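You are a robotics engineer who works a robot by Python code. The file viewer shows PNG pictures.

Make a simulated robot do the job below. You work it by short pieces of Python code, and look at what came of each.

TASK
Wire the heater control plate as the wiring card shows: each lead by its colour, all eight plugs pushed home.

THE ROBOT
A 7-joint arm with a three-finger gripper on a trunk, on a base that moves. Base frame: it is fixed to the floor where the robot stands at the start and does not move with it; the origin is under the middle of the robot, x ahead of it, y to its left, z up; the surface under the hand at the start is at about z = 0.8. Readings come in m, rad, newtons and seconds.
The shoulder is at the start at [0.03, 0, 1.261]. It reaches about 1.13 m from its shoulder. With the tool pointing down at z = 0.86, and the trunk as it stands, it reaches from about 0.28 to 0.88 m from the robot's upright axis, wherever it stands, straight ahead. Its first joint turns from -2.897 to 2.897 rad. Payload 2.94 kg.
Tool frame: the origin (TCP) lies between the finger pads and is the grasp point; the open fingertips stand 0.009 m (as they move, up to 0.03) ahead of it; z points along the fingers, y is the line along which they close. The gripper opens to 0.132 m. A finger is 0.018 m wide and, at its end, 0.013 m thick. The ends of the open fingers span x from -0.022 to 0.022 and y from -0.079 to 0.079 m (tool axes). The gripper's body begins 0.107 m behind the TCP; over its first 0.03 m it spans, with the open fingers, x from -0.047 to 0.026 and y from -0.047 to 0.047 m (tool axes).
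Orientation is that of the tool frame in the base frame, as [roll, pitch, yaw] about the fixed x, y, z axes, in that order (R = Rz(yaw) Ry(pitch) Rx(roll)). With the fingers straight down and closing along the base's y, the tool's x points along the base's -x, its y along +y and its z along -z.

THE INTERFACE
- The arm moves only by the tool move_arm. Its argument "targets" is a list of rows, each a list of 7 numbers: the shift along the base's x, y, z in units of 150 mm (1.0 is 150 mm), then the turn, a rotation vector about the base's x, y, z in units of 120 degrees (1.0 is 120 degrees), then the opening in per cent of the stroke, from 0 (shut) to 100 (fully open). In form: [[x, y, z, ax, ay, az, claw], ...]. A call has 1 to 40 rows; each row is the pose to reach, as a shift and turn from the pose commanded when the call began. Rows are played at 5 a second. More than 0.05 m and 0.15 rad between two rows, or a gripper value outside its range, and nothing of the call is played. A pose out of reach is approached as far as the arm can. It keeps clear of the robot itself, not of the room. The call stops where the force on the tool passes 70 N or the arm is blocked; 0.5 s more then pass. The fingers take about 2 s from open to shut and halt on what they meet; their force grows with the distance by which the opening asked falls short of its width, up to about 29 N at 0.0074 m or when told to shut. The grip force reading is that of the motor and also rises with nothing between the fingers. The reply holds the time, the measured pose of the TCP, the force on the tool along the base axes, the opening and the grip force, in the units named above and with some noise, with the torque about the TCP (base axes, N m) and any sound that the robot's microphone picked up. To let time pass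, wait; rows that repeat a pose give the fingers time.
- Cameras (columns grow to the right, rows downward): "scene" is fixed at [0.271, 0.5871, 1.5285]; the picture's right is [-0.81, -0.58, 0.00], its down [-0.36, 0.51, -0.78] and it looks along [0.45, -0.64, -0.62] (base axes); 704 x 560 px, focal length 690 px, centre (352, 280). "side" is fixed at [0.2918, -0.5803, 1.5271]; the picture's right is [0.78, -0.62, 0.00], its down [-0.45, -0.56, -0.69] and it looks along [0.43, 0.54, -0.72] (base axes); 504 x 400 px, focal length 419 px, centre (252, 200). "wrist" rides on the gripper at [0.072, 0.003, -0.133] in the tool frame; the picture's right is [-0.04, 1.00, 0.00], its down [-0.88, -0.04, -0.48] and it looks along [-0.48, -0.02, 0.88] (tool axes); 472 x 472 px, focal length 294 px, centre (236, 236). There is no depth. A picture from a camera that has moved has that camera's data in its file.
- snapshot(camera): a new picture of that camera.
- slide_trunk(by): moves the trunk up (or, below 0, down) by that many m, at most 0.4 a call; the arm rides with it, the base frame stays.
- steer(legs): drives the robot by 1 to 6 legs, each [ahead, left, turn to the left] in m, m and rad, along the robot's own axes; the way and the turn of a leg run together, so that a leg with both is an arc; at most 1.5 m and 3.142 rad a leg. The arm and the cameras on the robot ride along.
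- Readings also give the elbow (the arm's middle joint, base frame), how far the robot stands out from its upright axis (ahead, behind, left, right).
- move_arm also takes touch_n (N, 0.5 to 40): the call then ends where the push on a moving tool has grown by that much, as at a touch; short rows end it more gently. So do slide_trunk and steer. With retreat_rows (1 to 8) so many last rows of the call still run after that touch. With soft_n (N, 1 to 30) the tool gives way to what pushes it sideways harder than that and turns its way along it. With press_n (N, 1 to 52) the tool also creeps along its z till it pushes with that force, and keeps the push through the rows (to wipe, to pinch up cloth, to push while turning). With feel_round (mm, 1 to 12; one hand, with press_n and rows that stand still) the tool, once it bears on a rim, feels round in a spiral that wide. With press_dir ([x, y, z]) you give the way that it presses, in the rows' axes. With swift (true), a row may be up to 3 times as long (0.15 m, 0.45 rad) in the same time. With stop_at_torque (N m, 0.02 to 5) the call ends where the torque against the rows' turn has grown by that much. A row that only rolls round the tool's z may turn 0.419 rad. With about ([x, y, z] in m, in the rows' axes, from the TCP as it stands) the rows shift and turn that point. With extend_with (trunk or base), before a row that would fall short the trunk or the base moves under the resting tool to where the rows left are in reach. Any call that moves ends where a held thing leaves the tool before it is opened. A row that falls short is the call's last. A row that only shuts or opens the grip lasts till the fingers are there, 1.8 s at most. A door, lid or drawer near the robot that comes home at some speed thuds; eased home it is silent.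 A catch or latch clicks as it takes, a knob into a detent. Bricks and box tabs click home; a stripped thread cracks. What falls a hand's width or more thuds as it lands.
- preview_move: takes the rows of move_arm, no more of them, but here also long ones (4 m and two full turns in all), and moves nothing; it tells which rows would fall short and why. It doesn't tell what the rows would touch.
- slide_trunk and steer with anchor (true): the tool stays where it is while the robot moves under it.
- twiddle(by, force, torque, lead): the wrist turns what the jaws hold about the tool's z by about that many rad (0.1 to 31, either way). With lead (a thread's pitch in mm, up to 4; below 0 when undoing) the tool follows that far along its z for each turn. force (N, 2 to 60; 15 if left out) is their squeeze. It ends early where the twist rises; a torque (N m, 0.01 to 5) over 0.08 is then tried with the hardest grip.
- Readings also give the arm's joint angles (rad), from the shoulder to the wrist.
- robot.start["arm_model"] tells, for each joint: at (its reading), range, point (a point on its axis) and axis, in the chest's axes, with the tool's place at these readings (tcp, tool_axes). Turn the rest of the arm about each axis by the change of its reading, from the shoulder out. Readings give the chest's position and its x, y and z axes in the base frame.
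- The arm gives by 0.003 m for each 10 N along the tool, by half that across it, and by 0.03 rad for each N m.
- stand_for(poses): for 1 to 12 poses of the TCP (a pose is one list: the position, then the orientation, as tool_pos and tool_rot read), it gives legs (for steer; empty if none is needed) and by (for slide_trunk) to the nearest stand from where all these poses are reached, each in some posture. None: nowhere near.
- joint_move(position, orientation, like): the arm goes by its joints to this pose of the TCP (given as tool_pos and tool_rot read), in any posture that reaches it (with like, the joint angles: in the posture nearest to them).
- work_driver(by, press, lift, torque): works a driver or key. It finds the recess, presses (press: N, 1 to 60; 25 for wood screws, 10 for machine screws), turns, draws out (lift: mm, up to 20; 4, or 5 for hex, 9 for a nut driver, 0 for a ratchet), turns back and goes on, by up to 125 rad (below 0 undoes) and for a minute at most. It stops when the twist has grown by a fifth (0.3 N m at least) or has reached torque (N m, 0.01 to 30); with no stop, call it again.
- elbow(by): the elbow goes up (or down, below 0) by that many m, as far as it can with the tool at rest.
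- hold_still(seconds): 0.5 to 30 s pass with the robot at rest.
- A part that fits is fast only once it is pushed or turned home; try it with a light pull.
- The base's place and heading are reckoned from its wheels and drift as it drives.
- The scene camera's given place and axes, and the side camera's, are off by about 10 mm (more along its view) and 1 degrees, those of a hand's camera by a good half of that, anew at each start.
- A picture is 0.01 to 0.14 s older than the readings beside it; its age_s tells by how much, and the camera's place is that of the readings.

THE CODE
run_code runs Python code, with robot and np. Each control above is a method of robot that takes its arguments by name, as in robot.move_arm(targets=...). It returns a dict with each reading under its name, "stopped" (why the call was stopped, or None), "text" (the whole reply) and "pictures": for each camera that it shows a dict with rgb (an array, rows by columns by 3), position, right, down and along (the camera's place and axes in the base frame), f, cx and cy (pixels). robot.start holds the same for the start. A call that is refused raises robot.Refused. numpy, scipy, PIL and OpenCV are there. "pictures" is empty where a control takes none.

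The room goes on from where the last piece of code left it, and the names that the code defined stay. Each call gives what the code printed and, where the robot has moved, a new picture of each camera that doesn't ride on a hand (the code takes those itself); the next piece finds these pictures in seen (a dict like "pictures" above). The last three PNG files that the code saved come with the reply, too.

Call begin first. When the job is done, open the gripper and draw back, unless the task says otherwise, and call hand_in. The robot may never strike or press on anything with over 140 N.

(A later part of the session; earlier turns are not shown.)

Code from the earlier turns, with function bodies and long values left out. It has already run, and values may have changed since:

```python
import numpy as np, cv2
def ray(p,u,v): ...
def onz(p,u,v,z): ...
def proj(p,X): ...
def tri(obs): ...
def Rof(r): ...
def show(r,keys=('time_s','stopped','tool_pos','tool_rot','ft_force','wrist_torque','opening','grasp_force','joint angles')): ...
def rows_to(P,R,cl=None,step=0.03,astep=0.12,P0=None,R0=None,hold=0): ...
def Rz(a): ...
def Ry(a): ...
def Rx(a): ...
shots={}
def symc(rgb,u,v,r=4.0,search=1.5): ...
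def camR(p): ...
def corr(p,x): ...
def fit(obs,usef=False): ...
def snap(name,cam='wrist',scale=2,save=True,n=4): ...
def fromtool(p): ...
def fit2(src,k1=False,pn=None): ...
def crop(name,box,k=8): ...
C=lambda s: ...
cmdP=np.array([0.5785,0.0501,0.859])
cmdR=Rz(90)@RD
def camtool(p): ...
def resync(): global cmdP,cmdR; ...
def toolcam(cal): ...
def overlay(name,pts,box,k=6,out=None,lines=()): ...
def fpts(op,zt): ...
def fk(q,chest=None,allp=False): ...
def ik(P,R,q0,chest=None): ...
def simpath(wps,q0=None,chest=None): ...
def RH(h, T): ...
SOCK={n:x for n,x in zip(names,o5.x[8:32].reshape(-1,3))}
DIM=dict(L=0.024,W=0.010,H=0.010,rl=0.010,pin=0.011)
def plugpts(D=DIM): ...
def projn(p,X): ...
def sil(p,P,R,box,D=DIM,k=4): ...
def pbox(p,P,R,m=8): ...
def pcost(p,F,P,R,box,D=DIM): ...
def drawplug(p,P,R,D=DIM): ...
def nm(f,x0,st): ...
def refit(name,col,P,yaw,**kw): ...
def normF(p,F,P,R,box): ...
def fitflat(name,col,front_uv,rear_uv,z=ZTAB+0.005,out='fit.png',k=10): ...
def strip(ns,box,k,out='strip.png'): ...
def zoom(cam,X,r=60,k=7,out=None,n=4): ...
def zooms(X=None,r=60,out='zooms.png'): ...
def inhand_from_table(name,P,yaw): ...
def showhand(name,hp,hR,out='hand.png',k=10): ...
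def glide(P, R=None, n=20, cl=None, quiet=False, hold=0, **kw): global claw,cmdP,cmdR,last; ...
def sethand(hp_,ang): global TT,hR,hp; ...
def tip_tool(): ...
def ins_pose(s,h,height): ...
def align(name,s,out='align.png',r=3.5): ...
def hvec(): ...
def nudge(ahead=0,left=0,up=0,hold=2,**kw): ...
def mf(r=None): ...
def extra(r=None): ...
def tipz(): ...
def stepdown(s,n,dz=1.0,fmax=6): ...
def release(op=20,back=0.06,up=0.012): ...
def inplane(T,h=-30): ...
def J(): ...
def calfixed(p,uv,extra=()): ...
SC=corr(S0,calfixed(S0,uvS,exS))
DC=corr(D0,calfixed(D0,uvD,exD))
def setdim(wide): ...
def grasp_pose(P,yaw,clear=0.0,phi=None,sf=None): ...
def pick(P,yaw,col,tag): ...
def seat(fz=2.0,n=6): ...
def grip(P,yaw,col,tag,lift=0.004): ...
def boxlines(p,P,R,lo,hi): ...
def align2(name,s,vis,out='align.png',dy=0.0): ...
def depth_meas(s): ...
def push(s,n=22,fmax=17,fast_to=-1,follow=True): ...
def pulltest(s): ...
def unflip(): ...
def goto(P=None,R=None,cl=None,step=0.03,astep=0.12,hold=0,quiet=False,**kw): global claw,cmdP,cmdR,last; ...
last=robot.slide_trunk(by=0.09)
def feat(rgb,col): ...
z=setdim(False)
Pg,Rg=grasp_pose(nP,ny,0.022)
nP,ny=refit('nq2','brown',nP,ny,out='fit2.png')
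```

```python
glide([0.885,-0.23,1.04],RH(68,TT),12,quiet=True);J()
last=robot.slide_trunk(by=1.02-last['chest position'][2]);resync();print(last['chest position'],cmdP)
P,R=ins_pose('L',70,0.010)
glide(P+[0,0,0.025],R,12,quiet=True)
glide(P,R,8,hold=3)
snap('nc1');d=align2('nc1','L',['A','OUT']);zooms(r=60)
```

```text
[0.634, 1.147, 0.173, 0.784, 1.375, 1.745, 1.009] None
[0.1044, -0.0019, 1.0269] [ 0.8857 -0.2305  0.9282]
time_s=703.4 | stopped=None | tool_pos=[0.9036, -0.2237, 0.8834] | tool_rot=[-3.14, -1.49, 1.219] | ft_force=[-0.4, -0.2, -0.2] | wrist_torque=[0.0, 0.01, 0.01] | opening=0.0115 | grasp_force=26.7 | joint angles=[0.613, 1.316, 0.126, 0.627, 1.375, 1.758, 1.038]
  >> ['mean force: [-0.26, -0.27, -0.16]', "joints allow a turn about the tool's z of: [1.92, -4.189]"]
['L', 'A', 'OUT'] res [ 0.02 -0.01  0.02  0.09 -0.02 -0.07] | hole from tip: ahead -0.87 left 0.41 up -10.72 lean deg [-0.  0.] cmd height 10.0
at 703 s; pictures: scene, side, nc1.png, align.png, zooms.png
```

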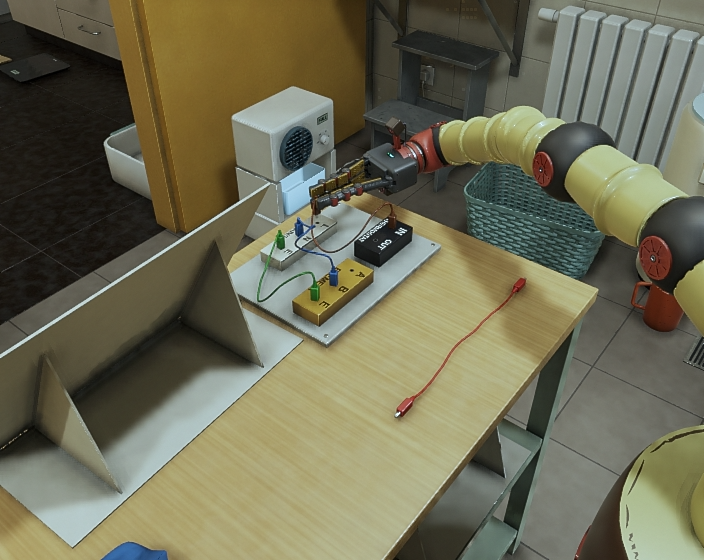

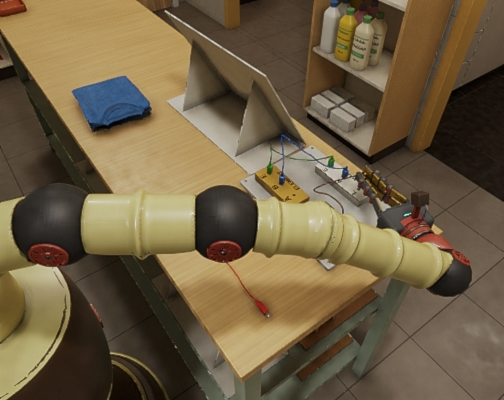

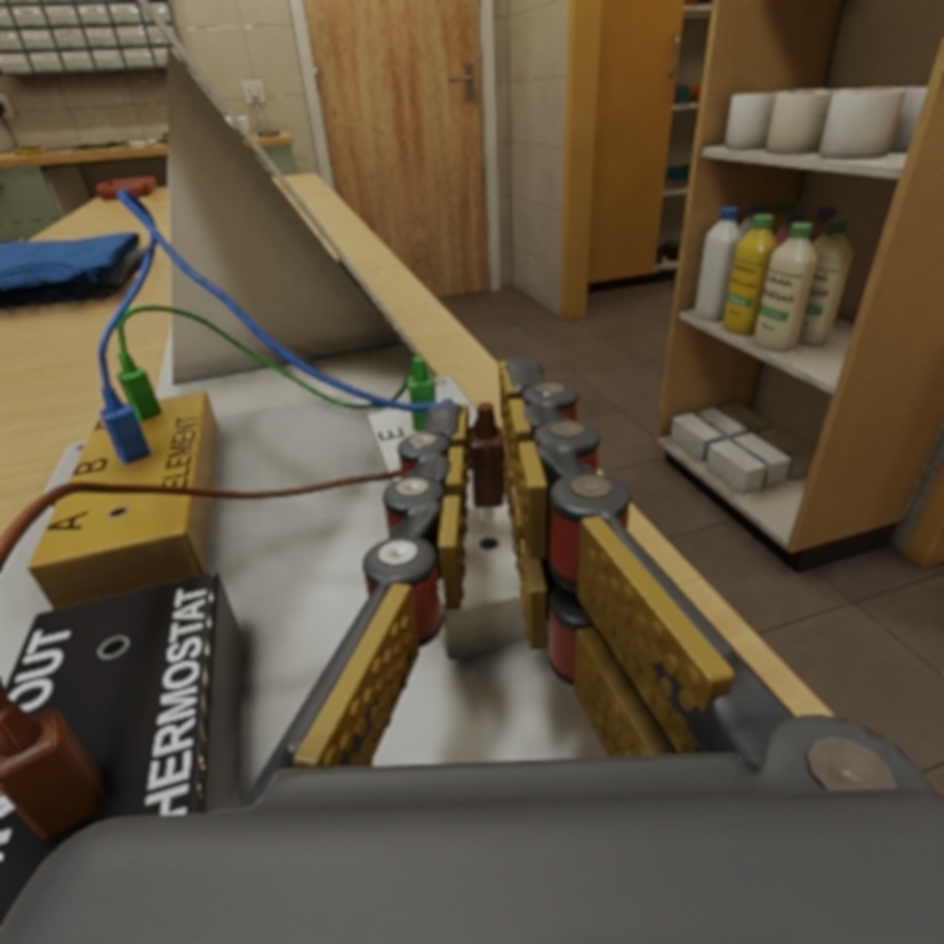

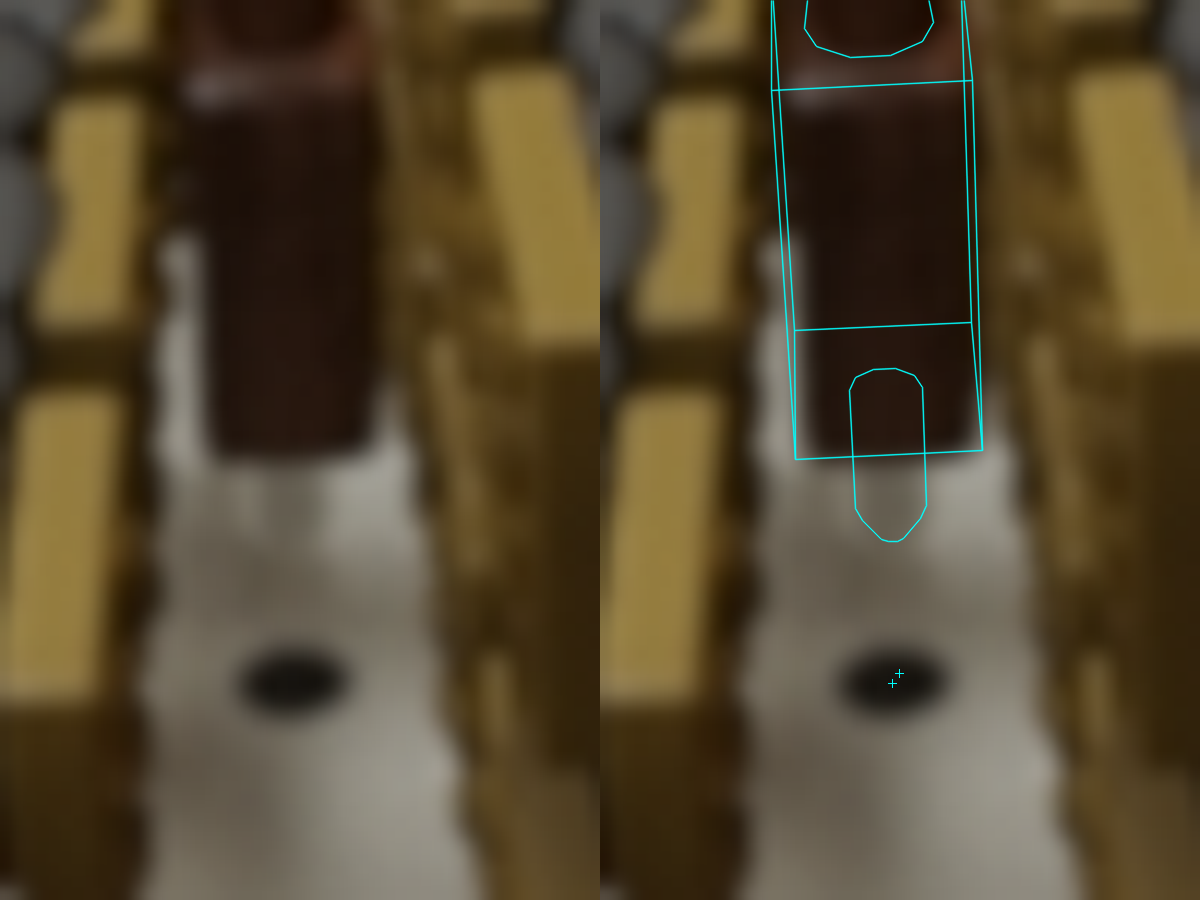

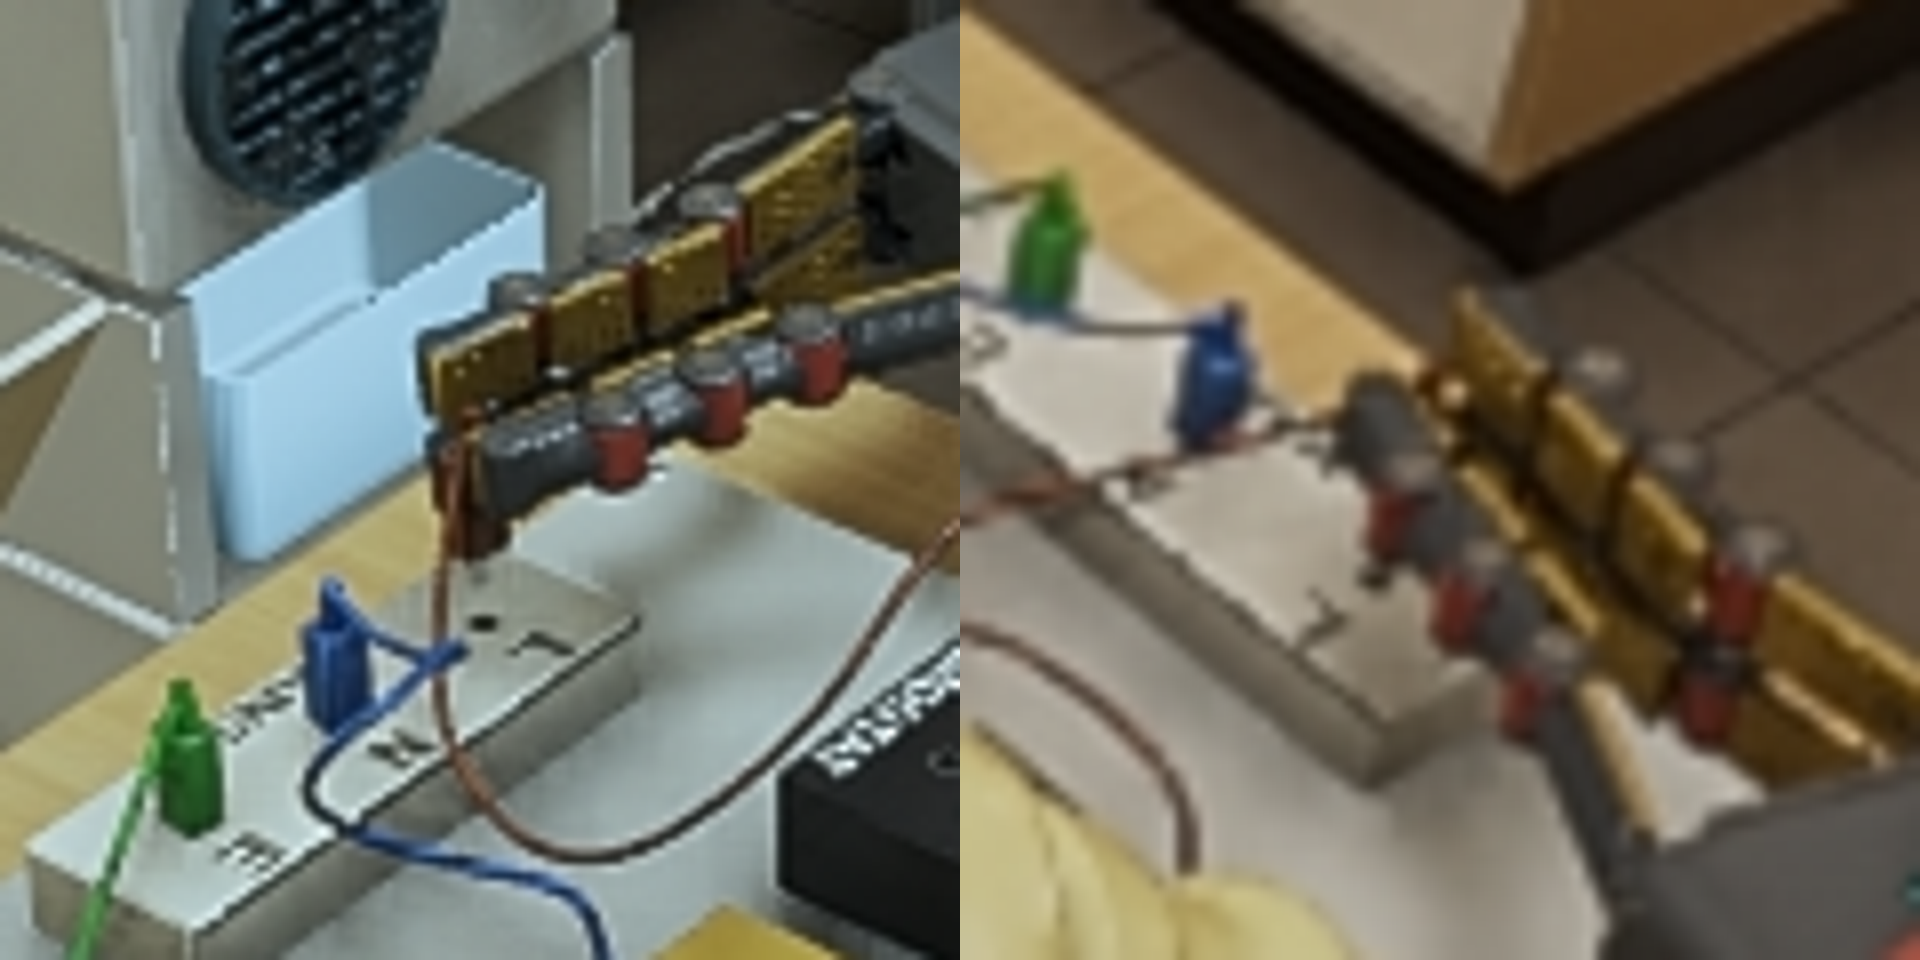

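```python
nudge(d[0]+0.5,d[1],-5,hold=3);snap('nc2',save=False);d=align2('nc2','L',['A','OUT'],out=None)
nudge(np.clip(d[0]+0.5,-0.7,0.7),np.clip(d[1]-0.1,-1,1),0)
ok=push('L');print(ok)
if ok: pulltest('L');release(op=18,back=0.03,up=0.04)
snap('nr2');zooms(SOCK['L']+[-0.05,0.0,0.02],r=70)
```

```text
['L', 'A', 'OUT'] res [ 0.06  0.02 -0.06  0.1   0.01 -0.1 ] | hole from tip: ahead -0.24 left 0.51 up -5.23 lean deg [-0.1  0. ] cmd height 5.0
cmd 0.0 meas -0.7 F [ 0.1 -0.2 -0.2] 0.0115 []
cmd 1.0 meas 1.7 F [-1.2 -1.   0.8] 0.0115 []
cmd 2.0 meas 2.2 F [-0.9 -2.7  2. ] 0.0115 []
cmd 3.0 meas 3.0 F [ 0.5 -1.7  2.3] 0.0115 []
cmd 4.0 meas 3.1 F [-0.6 -0.   4.1] 0.0115 []
cmd 5.0 meas 4.6 F [ 0.7 -0.3  5.1] 0.0115 []
cmd 6.0 meas 4.6 F [ 1.3 -0.4  5. ] 0.0115 []
cmd 7.0 meas 5.2 F [-0.2  0.6  7. ] 0.0115 []
cmd 8.0 meas 5.5 F [-1.2 -0.4  7.8] 0.0115 []
cmd 9.0 meas 5.6 F [-0.5  1.   7.9] 0.0115 []
cmd 10.0 meas 6.9 F [-0.4  1.6 10.2] 0.0115 []
cmd 11.0 meas 9.0 F [-1.  -0.1  7.7] 0.0115 []
cmd 12.0 meas 9.1 F [-1.2 -0.9  7.8] 0.0115 ['heard: snap']
cmd 13.0 meas 10.4 F [-0.7  0.6  8.4] 0.0115 []
cmd 14.0 meas 10.4 F [-1.2  0.2  9.7] 0.0115 []
cmd 15.0 meas 10.3 F [-1.6 -0.2 11.7] 0.0115 []
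cmd 16.0 meas 10.4 F [-1.3 -0.2 13.7] 0.0115 []
True
cmd 9.0 meas 10.3 F [-1.2  2.1 -1.6] []
cmd 8.2 meas 10.2 F [-0.6 -1.7 -5.6] []
unloaded [-0.63 -0.16 -3.68]
opened 0.0239 [-0.26  0.06 -0.06] []
time_s=738.8 | stopped=None | tool_pos=[0.8926, -0.252, 0.9067] | tool_rot=[-3.124, -1.491, 1.203] | ft_force=[-0.3, -0.1, 0.0] | wrist_torque=[-0.01, -0.02, -0.01] | opening=0.0239 | grasp_force=0.0 | joint angles=[0.648, 1.326, 0.093, 0.6, 1.367, 1.799, 1.082]
  >> ['mean force: [0.09, -0.06, 0.19]', "joints allow a turn about the tool's z of: [1.92, -4.189]"]
at 739 s; pictures: scene, side, nr2.png, zooms.png
```

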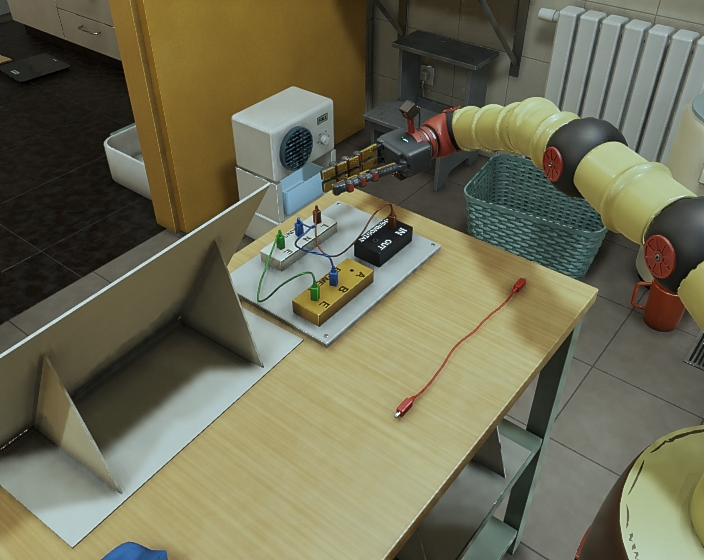

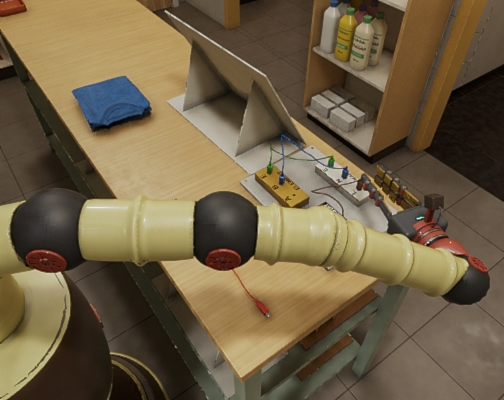

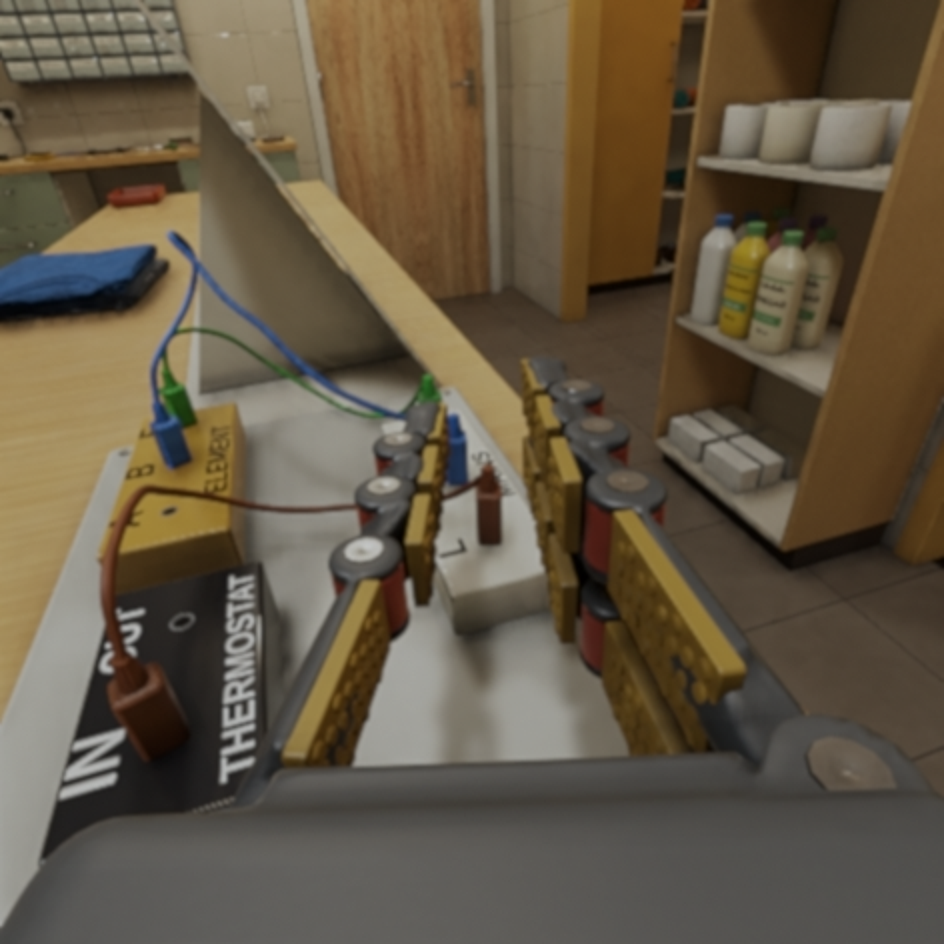

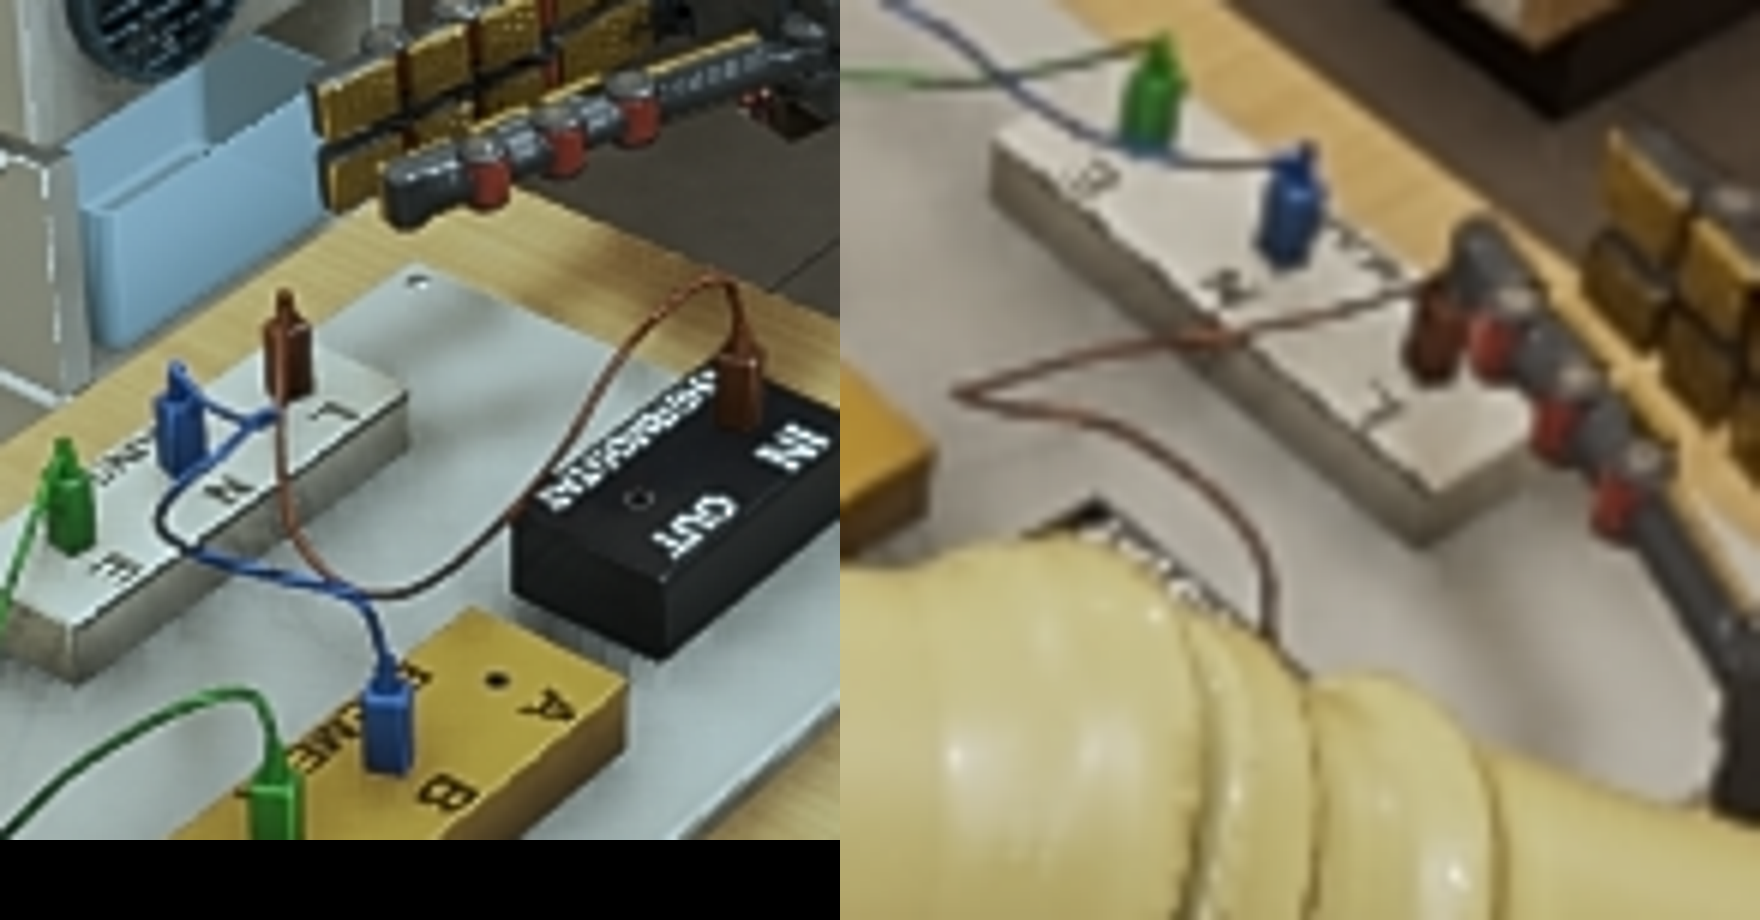

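```python
last=robot.slide_trunk(by=0.085);resync();print(cmdP)
goto([0.82,-0.27,1.05],RH(62,78),quiet=True);J()
goto([0.60,-0.27,1.0],RH(85,0),cl=30,quiet=True);J()
goto([0.556,-0.265,0.88],RH(88,-3),hold=3);snap('rp1');zooms([0.82,-0.18,0.87],r=70)
```

```text
[ 0.8934 -0.2515  0.9909]
[0.731, 0.862, 0.255, 1.066, 1.265, 1.642, 0.911] None
[0.525, 0.155, 0.403, 1.686, 0.0, 0.888, 1.129] None
time_s=747.8 | stopped=None | tool_pos=[0.5562, -0.265, 0.881] | tool_rot=[-3.14, 0.052, 1.539] | ft_force=[0.7, -0.8, 0.6] | wrist_torque=[0.01, 0.0, 0.01] | opening=0.0401 | grasp_force=0.1 | joint angles=[0.538, 0.188, 0.553, 1.794, -0.082, 0.579, 1.134]
  >> ['mean force: [-0.16, -0.02, -0.14]', "joints allow a turn about the tool's z of: [1.745, -4.014]"]
at 748 s; pictures: scene, side, rp1.png, zooms.png
```

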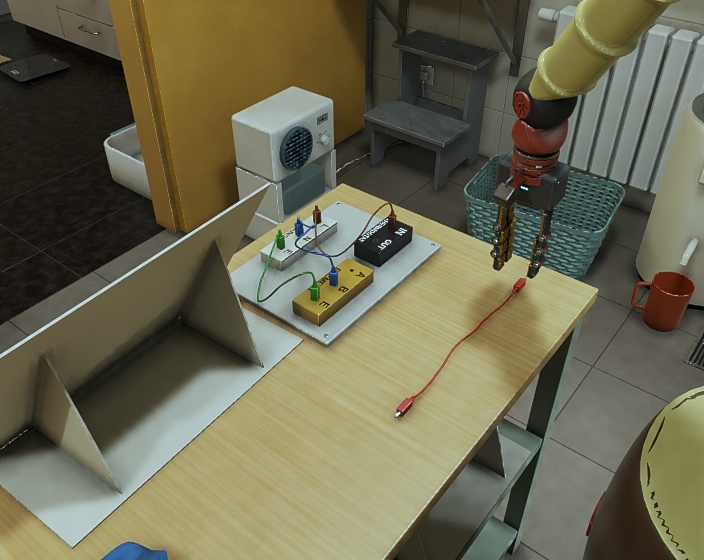

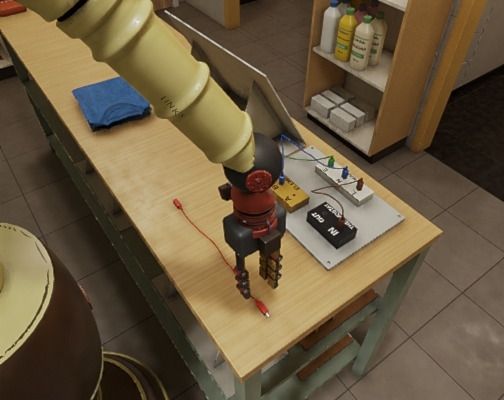

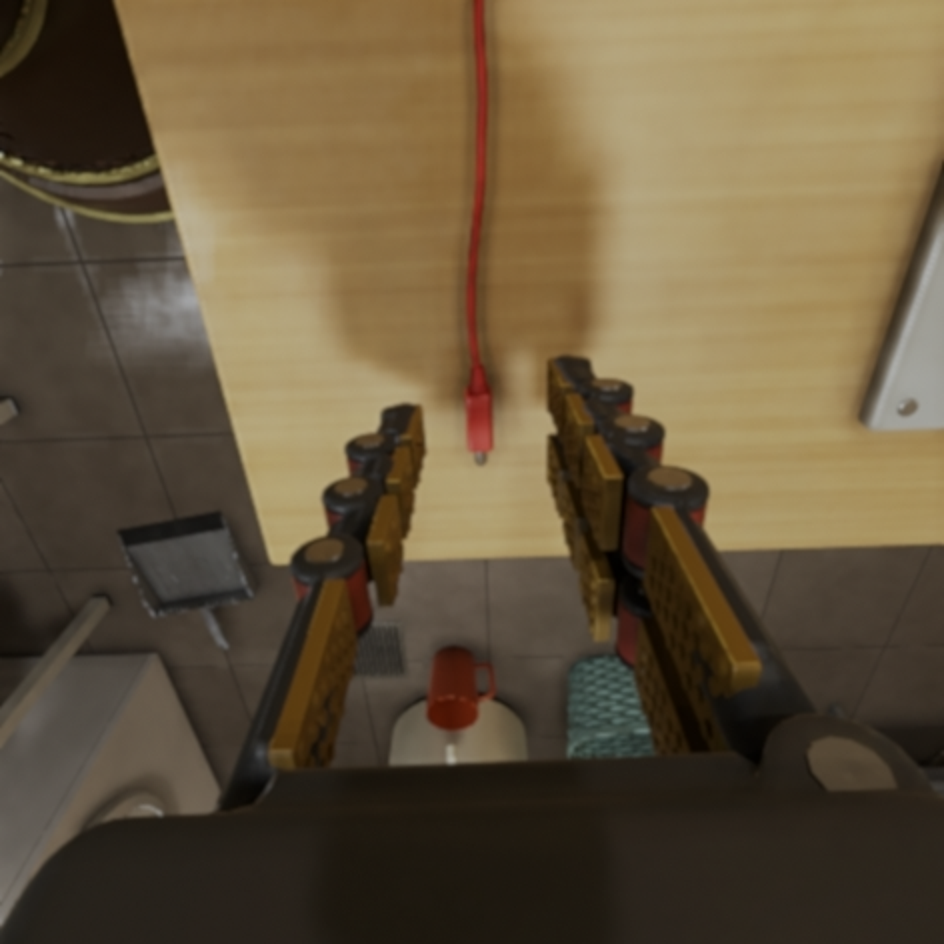

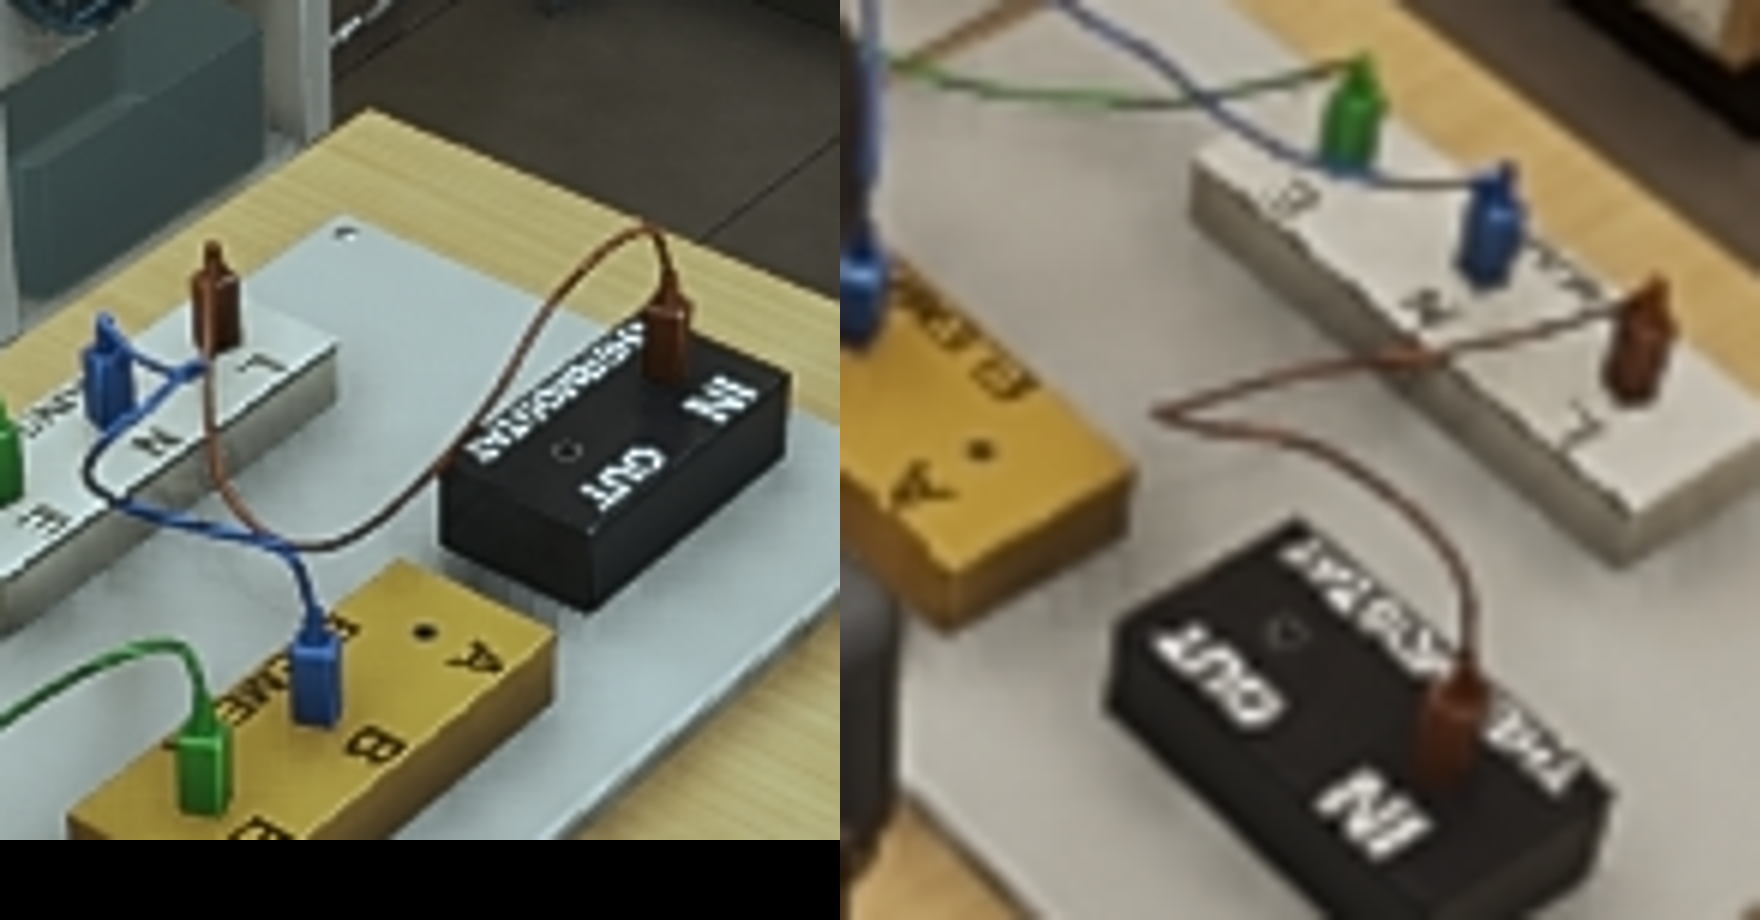

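```python
X=np.array([0.82,-0.18,0.87]);us,vs=proj(shots['_scene'],X);ud,vd=proj(shots['_side'],X)
sp=np.array([(668,275),(650,229),(600,255),(550,310),(510,380),(470,440),(420,500),(360,540),(320,549),(260,530),(215,470),(208,380)])/6+[int(us-70),int(vs-70)]
dp=(np.array([(1468,660),(1470,590),(1430,530),(1370,480),(1300,440),(1220,427),(1160,412),(1230,390),(1320,365),(1430,355),(1550,330),(1640,305)])-[840,0])/10+[int(ud-46),int(vd-46)]
dd=np.concatenate([np.linspace(dp[i],dp[i+1],10) for i in range(len(dp)-1)])
for q in sp:
    r=[tri([(SC,*q),(DC,*w)]) for w in dd];b=min(r,key=lambda t:np.abs(t[1]).sum());print(b[0],np.abs(b[1]).sum().round(1))
z=setdim(False);PHI=4.5;SF=0.0235
rP,ry=fitflat('rp1','red',(240,225),(239,197),z=z,out=None)
Pg,Rg=grasp_pose(rP,ry,0.022)
goto(Pg,Rg,cl=21,hold=4,quiet=True);snap('rp2',save=False);rP,ry=refit('rp2','red',rP,ry,out='fit2.png')
pick(rP,ry,'red','rp');crop('rpa',(200,165,290,285),8).save('pick.png')
```

```text
[ 0.7879 -0.2575  0.8805] 0.0
[ 0.7893 -0.249   0.8998] 0.2
[ 0.7929 -0.2286  0.9005] 0.1
[ 0.8112 -0.2313  0.8738] 0.1
[ 0.8247 -0.2314  0.8441] 0.0
[ 0.8353 -0.2261  0.8214] 0.2
[ 0.8484 -0.2174  0.8003] 1.9
[ 0.8632 -0.2083  0.7832] 0.1
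[ 0.8299 -0.1442  0.8333] 0.1
[ 0.8505 -0.143   0.8323] 0.6
[ 0.8769 -0.1565  0.8343] 0.6
[ 0.8952 -0.1777  0.8465] 0.3
rp1 red front [ 0.5509 -0.2978  0.8069] yaw -92.9 cost 0.065
rp2 red front [ 0.5525 -0.2962  0.8069] yaw -92.1 cost 0.067
RESYNC off 0.0044
time_s=753.0 | stopped=stopped in row 12: the force on the tool changed by as much as was asked; the commanded pose now lies on the row's line, as far along as the tool got | tool_pos=[0.5525, -0.2708, 0.8301] | tool_rot=[3.139, 0.079, 1.542] | ft_force=[0.1, 0.8, -0.5] | wrist_torque=[0.04, -0.01, 0.0] | opening=0.0189 | grasp_force=0.0 | joint angles=[0.538, 0.253, 0.609, 1.775, -0.148, 0.466, 1.197]
  >> ["joints allow a turn about the tool's z of: [1.745, -4.189]", "stopped in row 12: the force on the tool changed by as much as was asked; the commanded pose now lies on the row's line, as far along as the tool got"]
touch at [ 0.5532 -0.2719  0.8303] expected 0.8298407102504203
at 753 s; pictures: scene, side, fit2.png, pick.png
```

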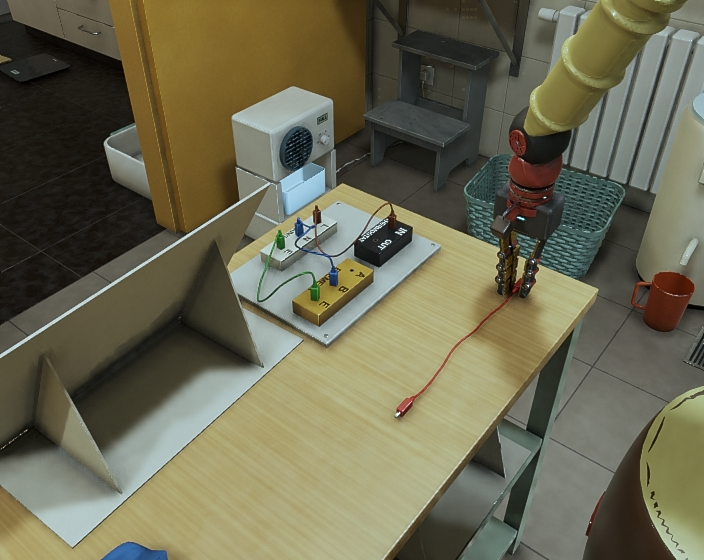

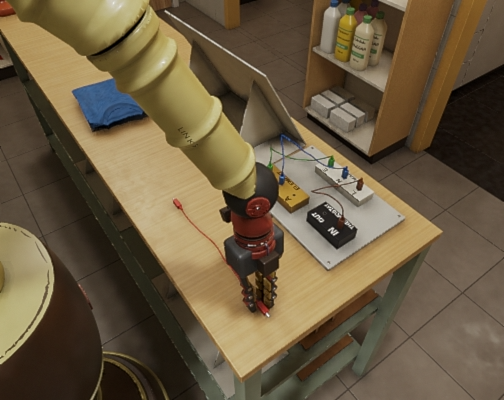

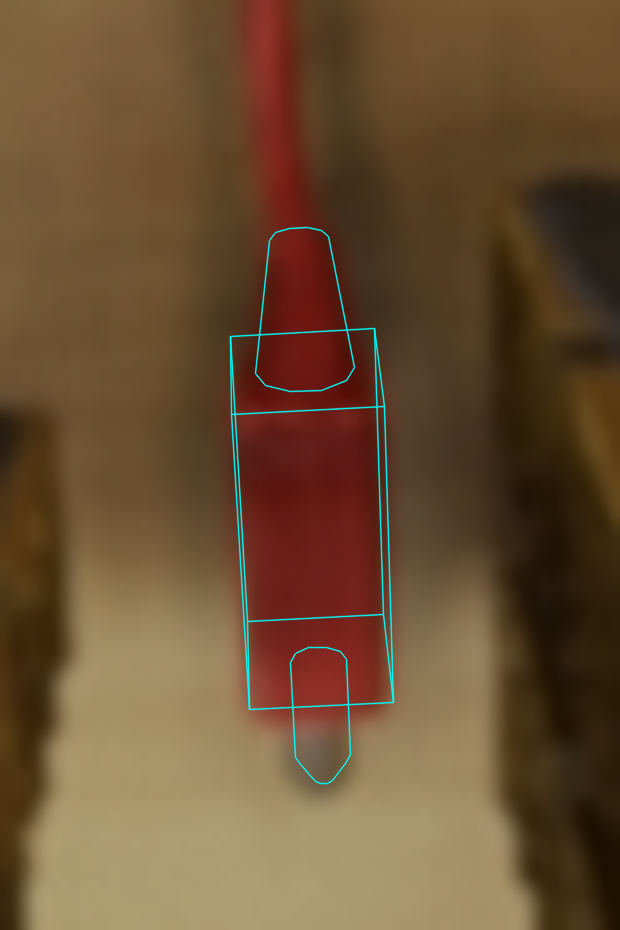

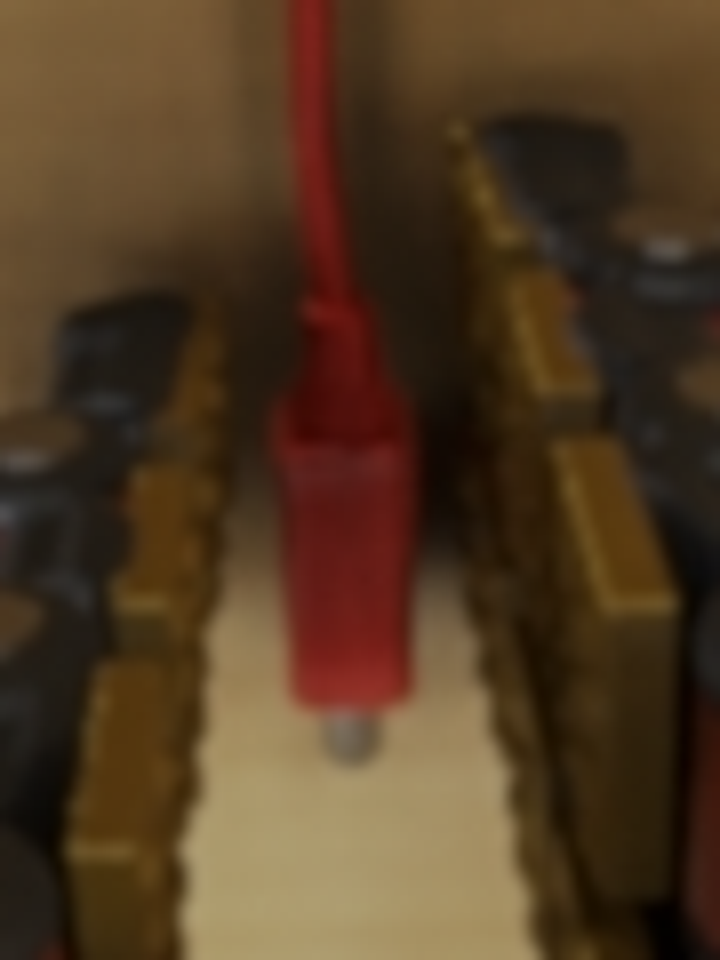

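```python
goto(cmdP+[0,0,0.001],quiet=True,hold=1)
goto(cmdP+Rz(ry)@[0.0004,0,0],quiet=True,hold=2)
goto(cl=(DIM['W']+0.004)/0.132*100,hold=4,quiet=True);print(last['opening'],mf())
seat(1.2,8)
grip(rP,ry,'red','rp',0.010)
```

```text
0.015 [-0.16 -0.16  0.05]
seated [ 0.5532 -0.2723  0.8293] [0.5519, -0.2713, 0.8295] [ 0.55 -1.1   2.22] 0.015
0.0111 15.7 [-0.38 -0.43  1.89]
0.0111 27.5 [0.46 0.9  2.56]
rpb red front [ 0.5511 -0.297   0.8069] yaw -93.9 cost 0.077
in hand [-0.0241 -0.0008  0.0248] 4.440656003814506 -0.036821673547106304
0.0111 27.3 []
at 766 s; pictures: scene, side, hand.png
```

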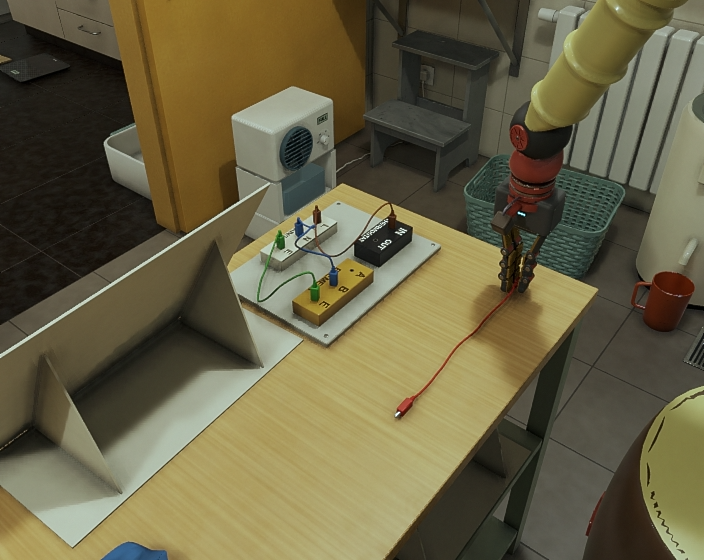

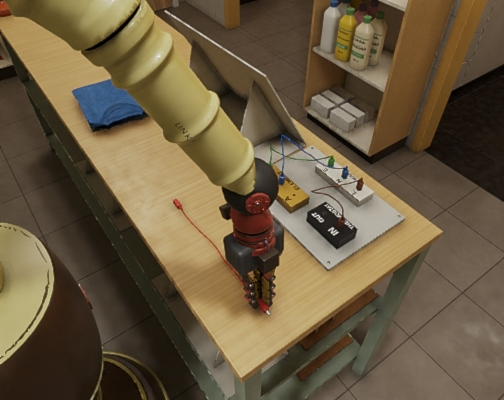

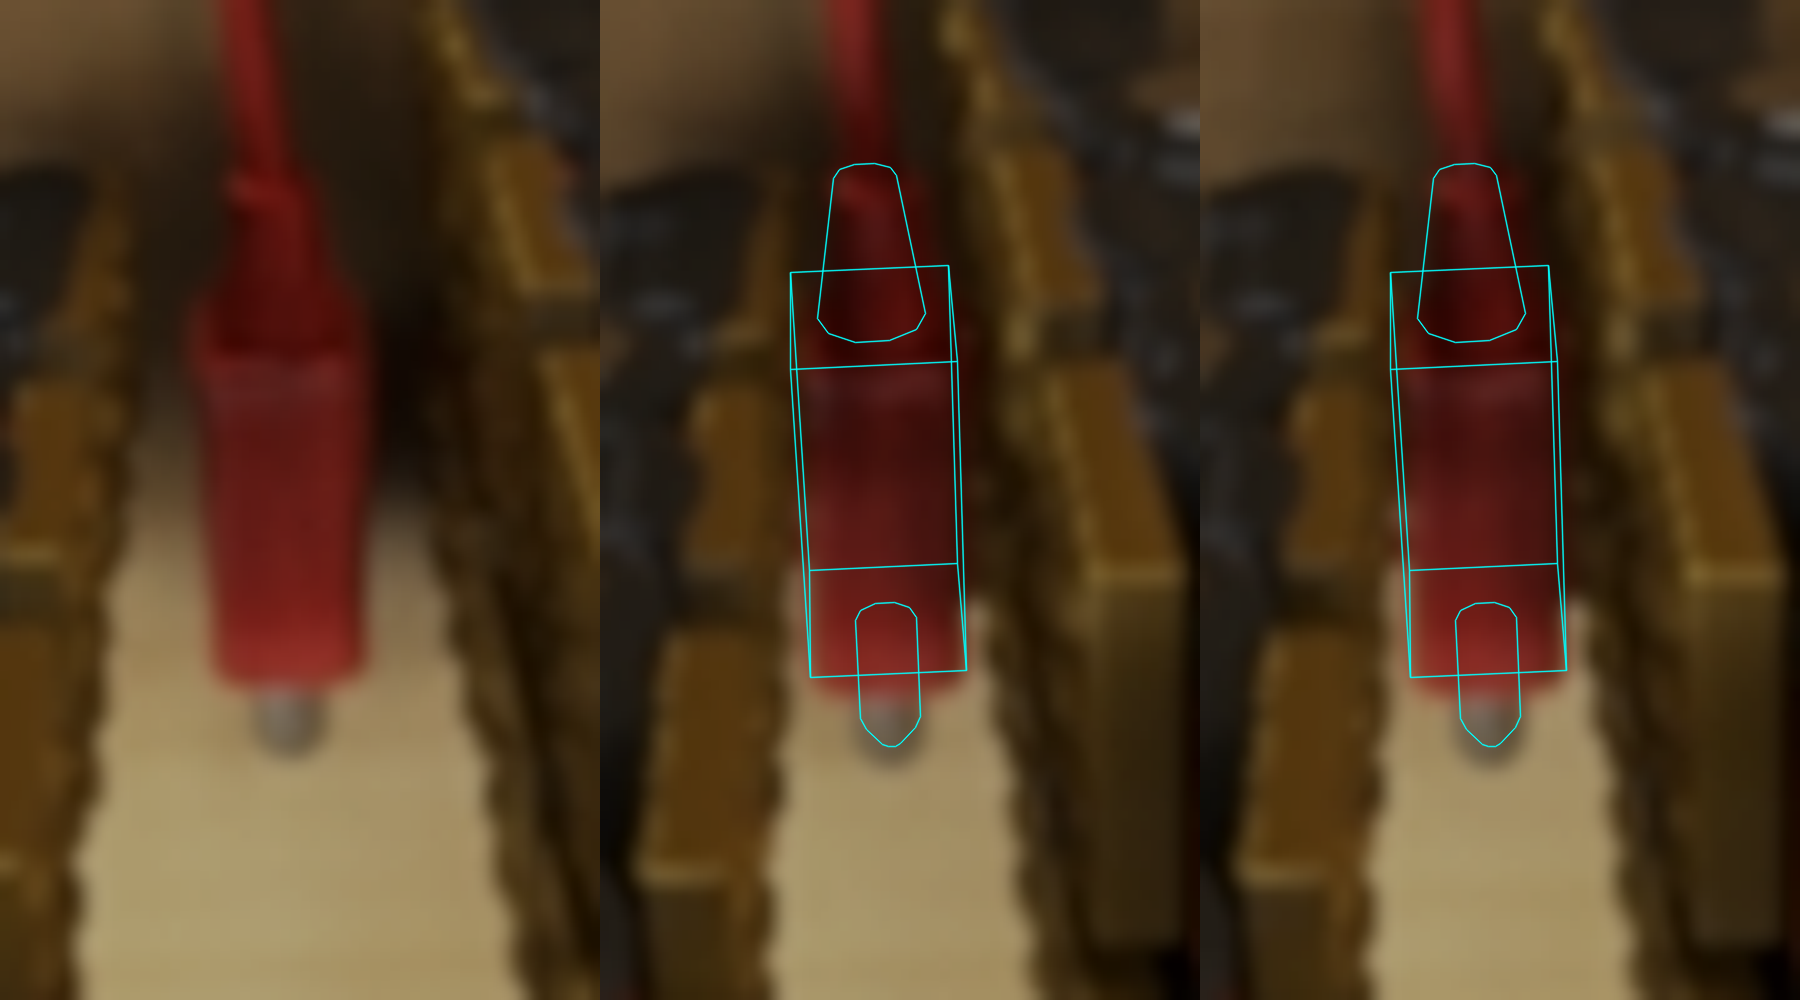

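```python
sethand([-0.0251,-0.0006,0.0245],4.5)
glide([0.60,-0.33,0.88],RH(90,-3),14,quiet=True);J()
glide([0.64,-0.26,0.94],RH(50,20),14,quiet=True);J()
glide([0.71,-0.22,0.92],RH(8,TT),24,quiet=True);J()
P,R=ins_pose('OUT',8,0.009)
glide(P-Rz(8)@[0.035,0,0],R,8,quiet=True)
glide(P,R,10,hold=3)
snap('rb1');d=align2('rb1','OUT',['A']);zooms(r=50)
```

```text
[0.592, 0.332, 0.504, 1.614, -0.08, 0.658, 1.049] None
[0.637, 0.267, 0.471, 1.639, 0.497, 0.805, 1.279] None
[0.686, 0.22, 1.126, 1.583, 2.297, 1.351, 0.157] None
time_s=782.2 | stopped=None | tool_pos=[0.7671, -0.213, 0.892] | tool_rot=[-3.139, -1.489, 0.138] | ft_force=[-0.5, 0.2, 0.1] | wrist_torque=[-0.02, 0.03, 0.0] | opening=0.0111 | grasp_force=26.7 | joint angles=[0.595, 0.354, 1.098, 1.442, 2.382, 1.311, 0.169]
  >> ['mean force: [-0.11, -0.49, -0.29]', "joints allow a turn about the tool's z of: [2.793, -3.316]"]
['OUT', 'A'] res [ 0.02  0.01 -0.02 -0.  ] | hole from tip: ahead -0.38 left -0.58 up -9.51 lean deg [-0.1 -0. ] cmd height 9.0
at 782 s; pictures: scene, side, rb1.png, align.png, zooms.png
```

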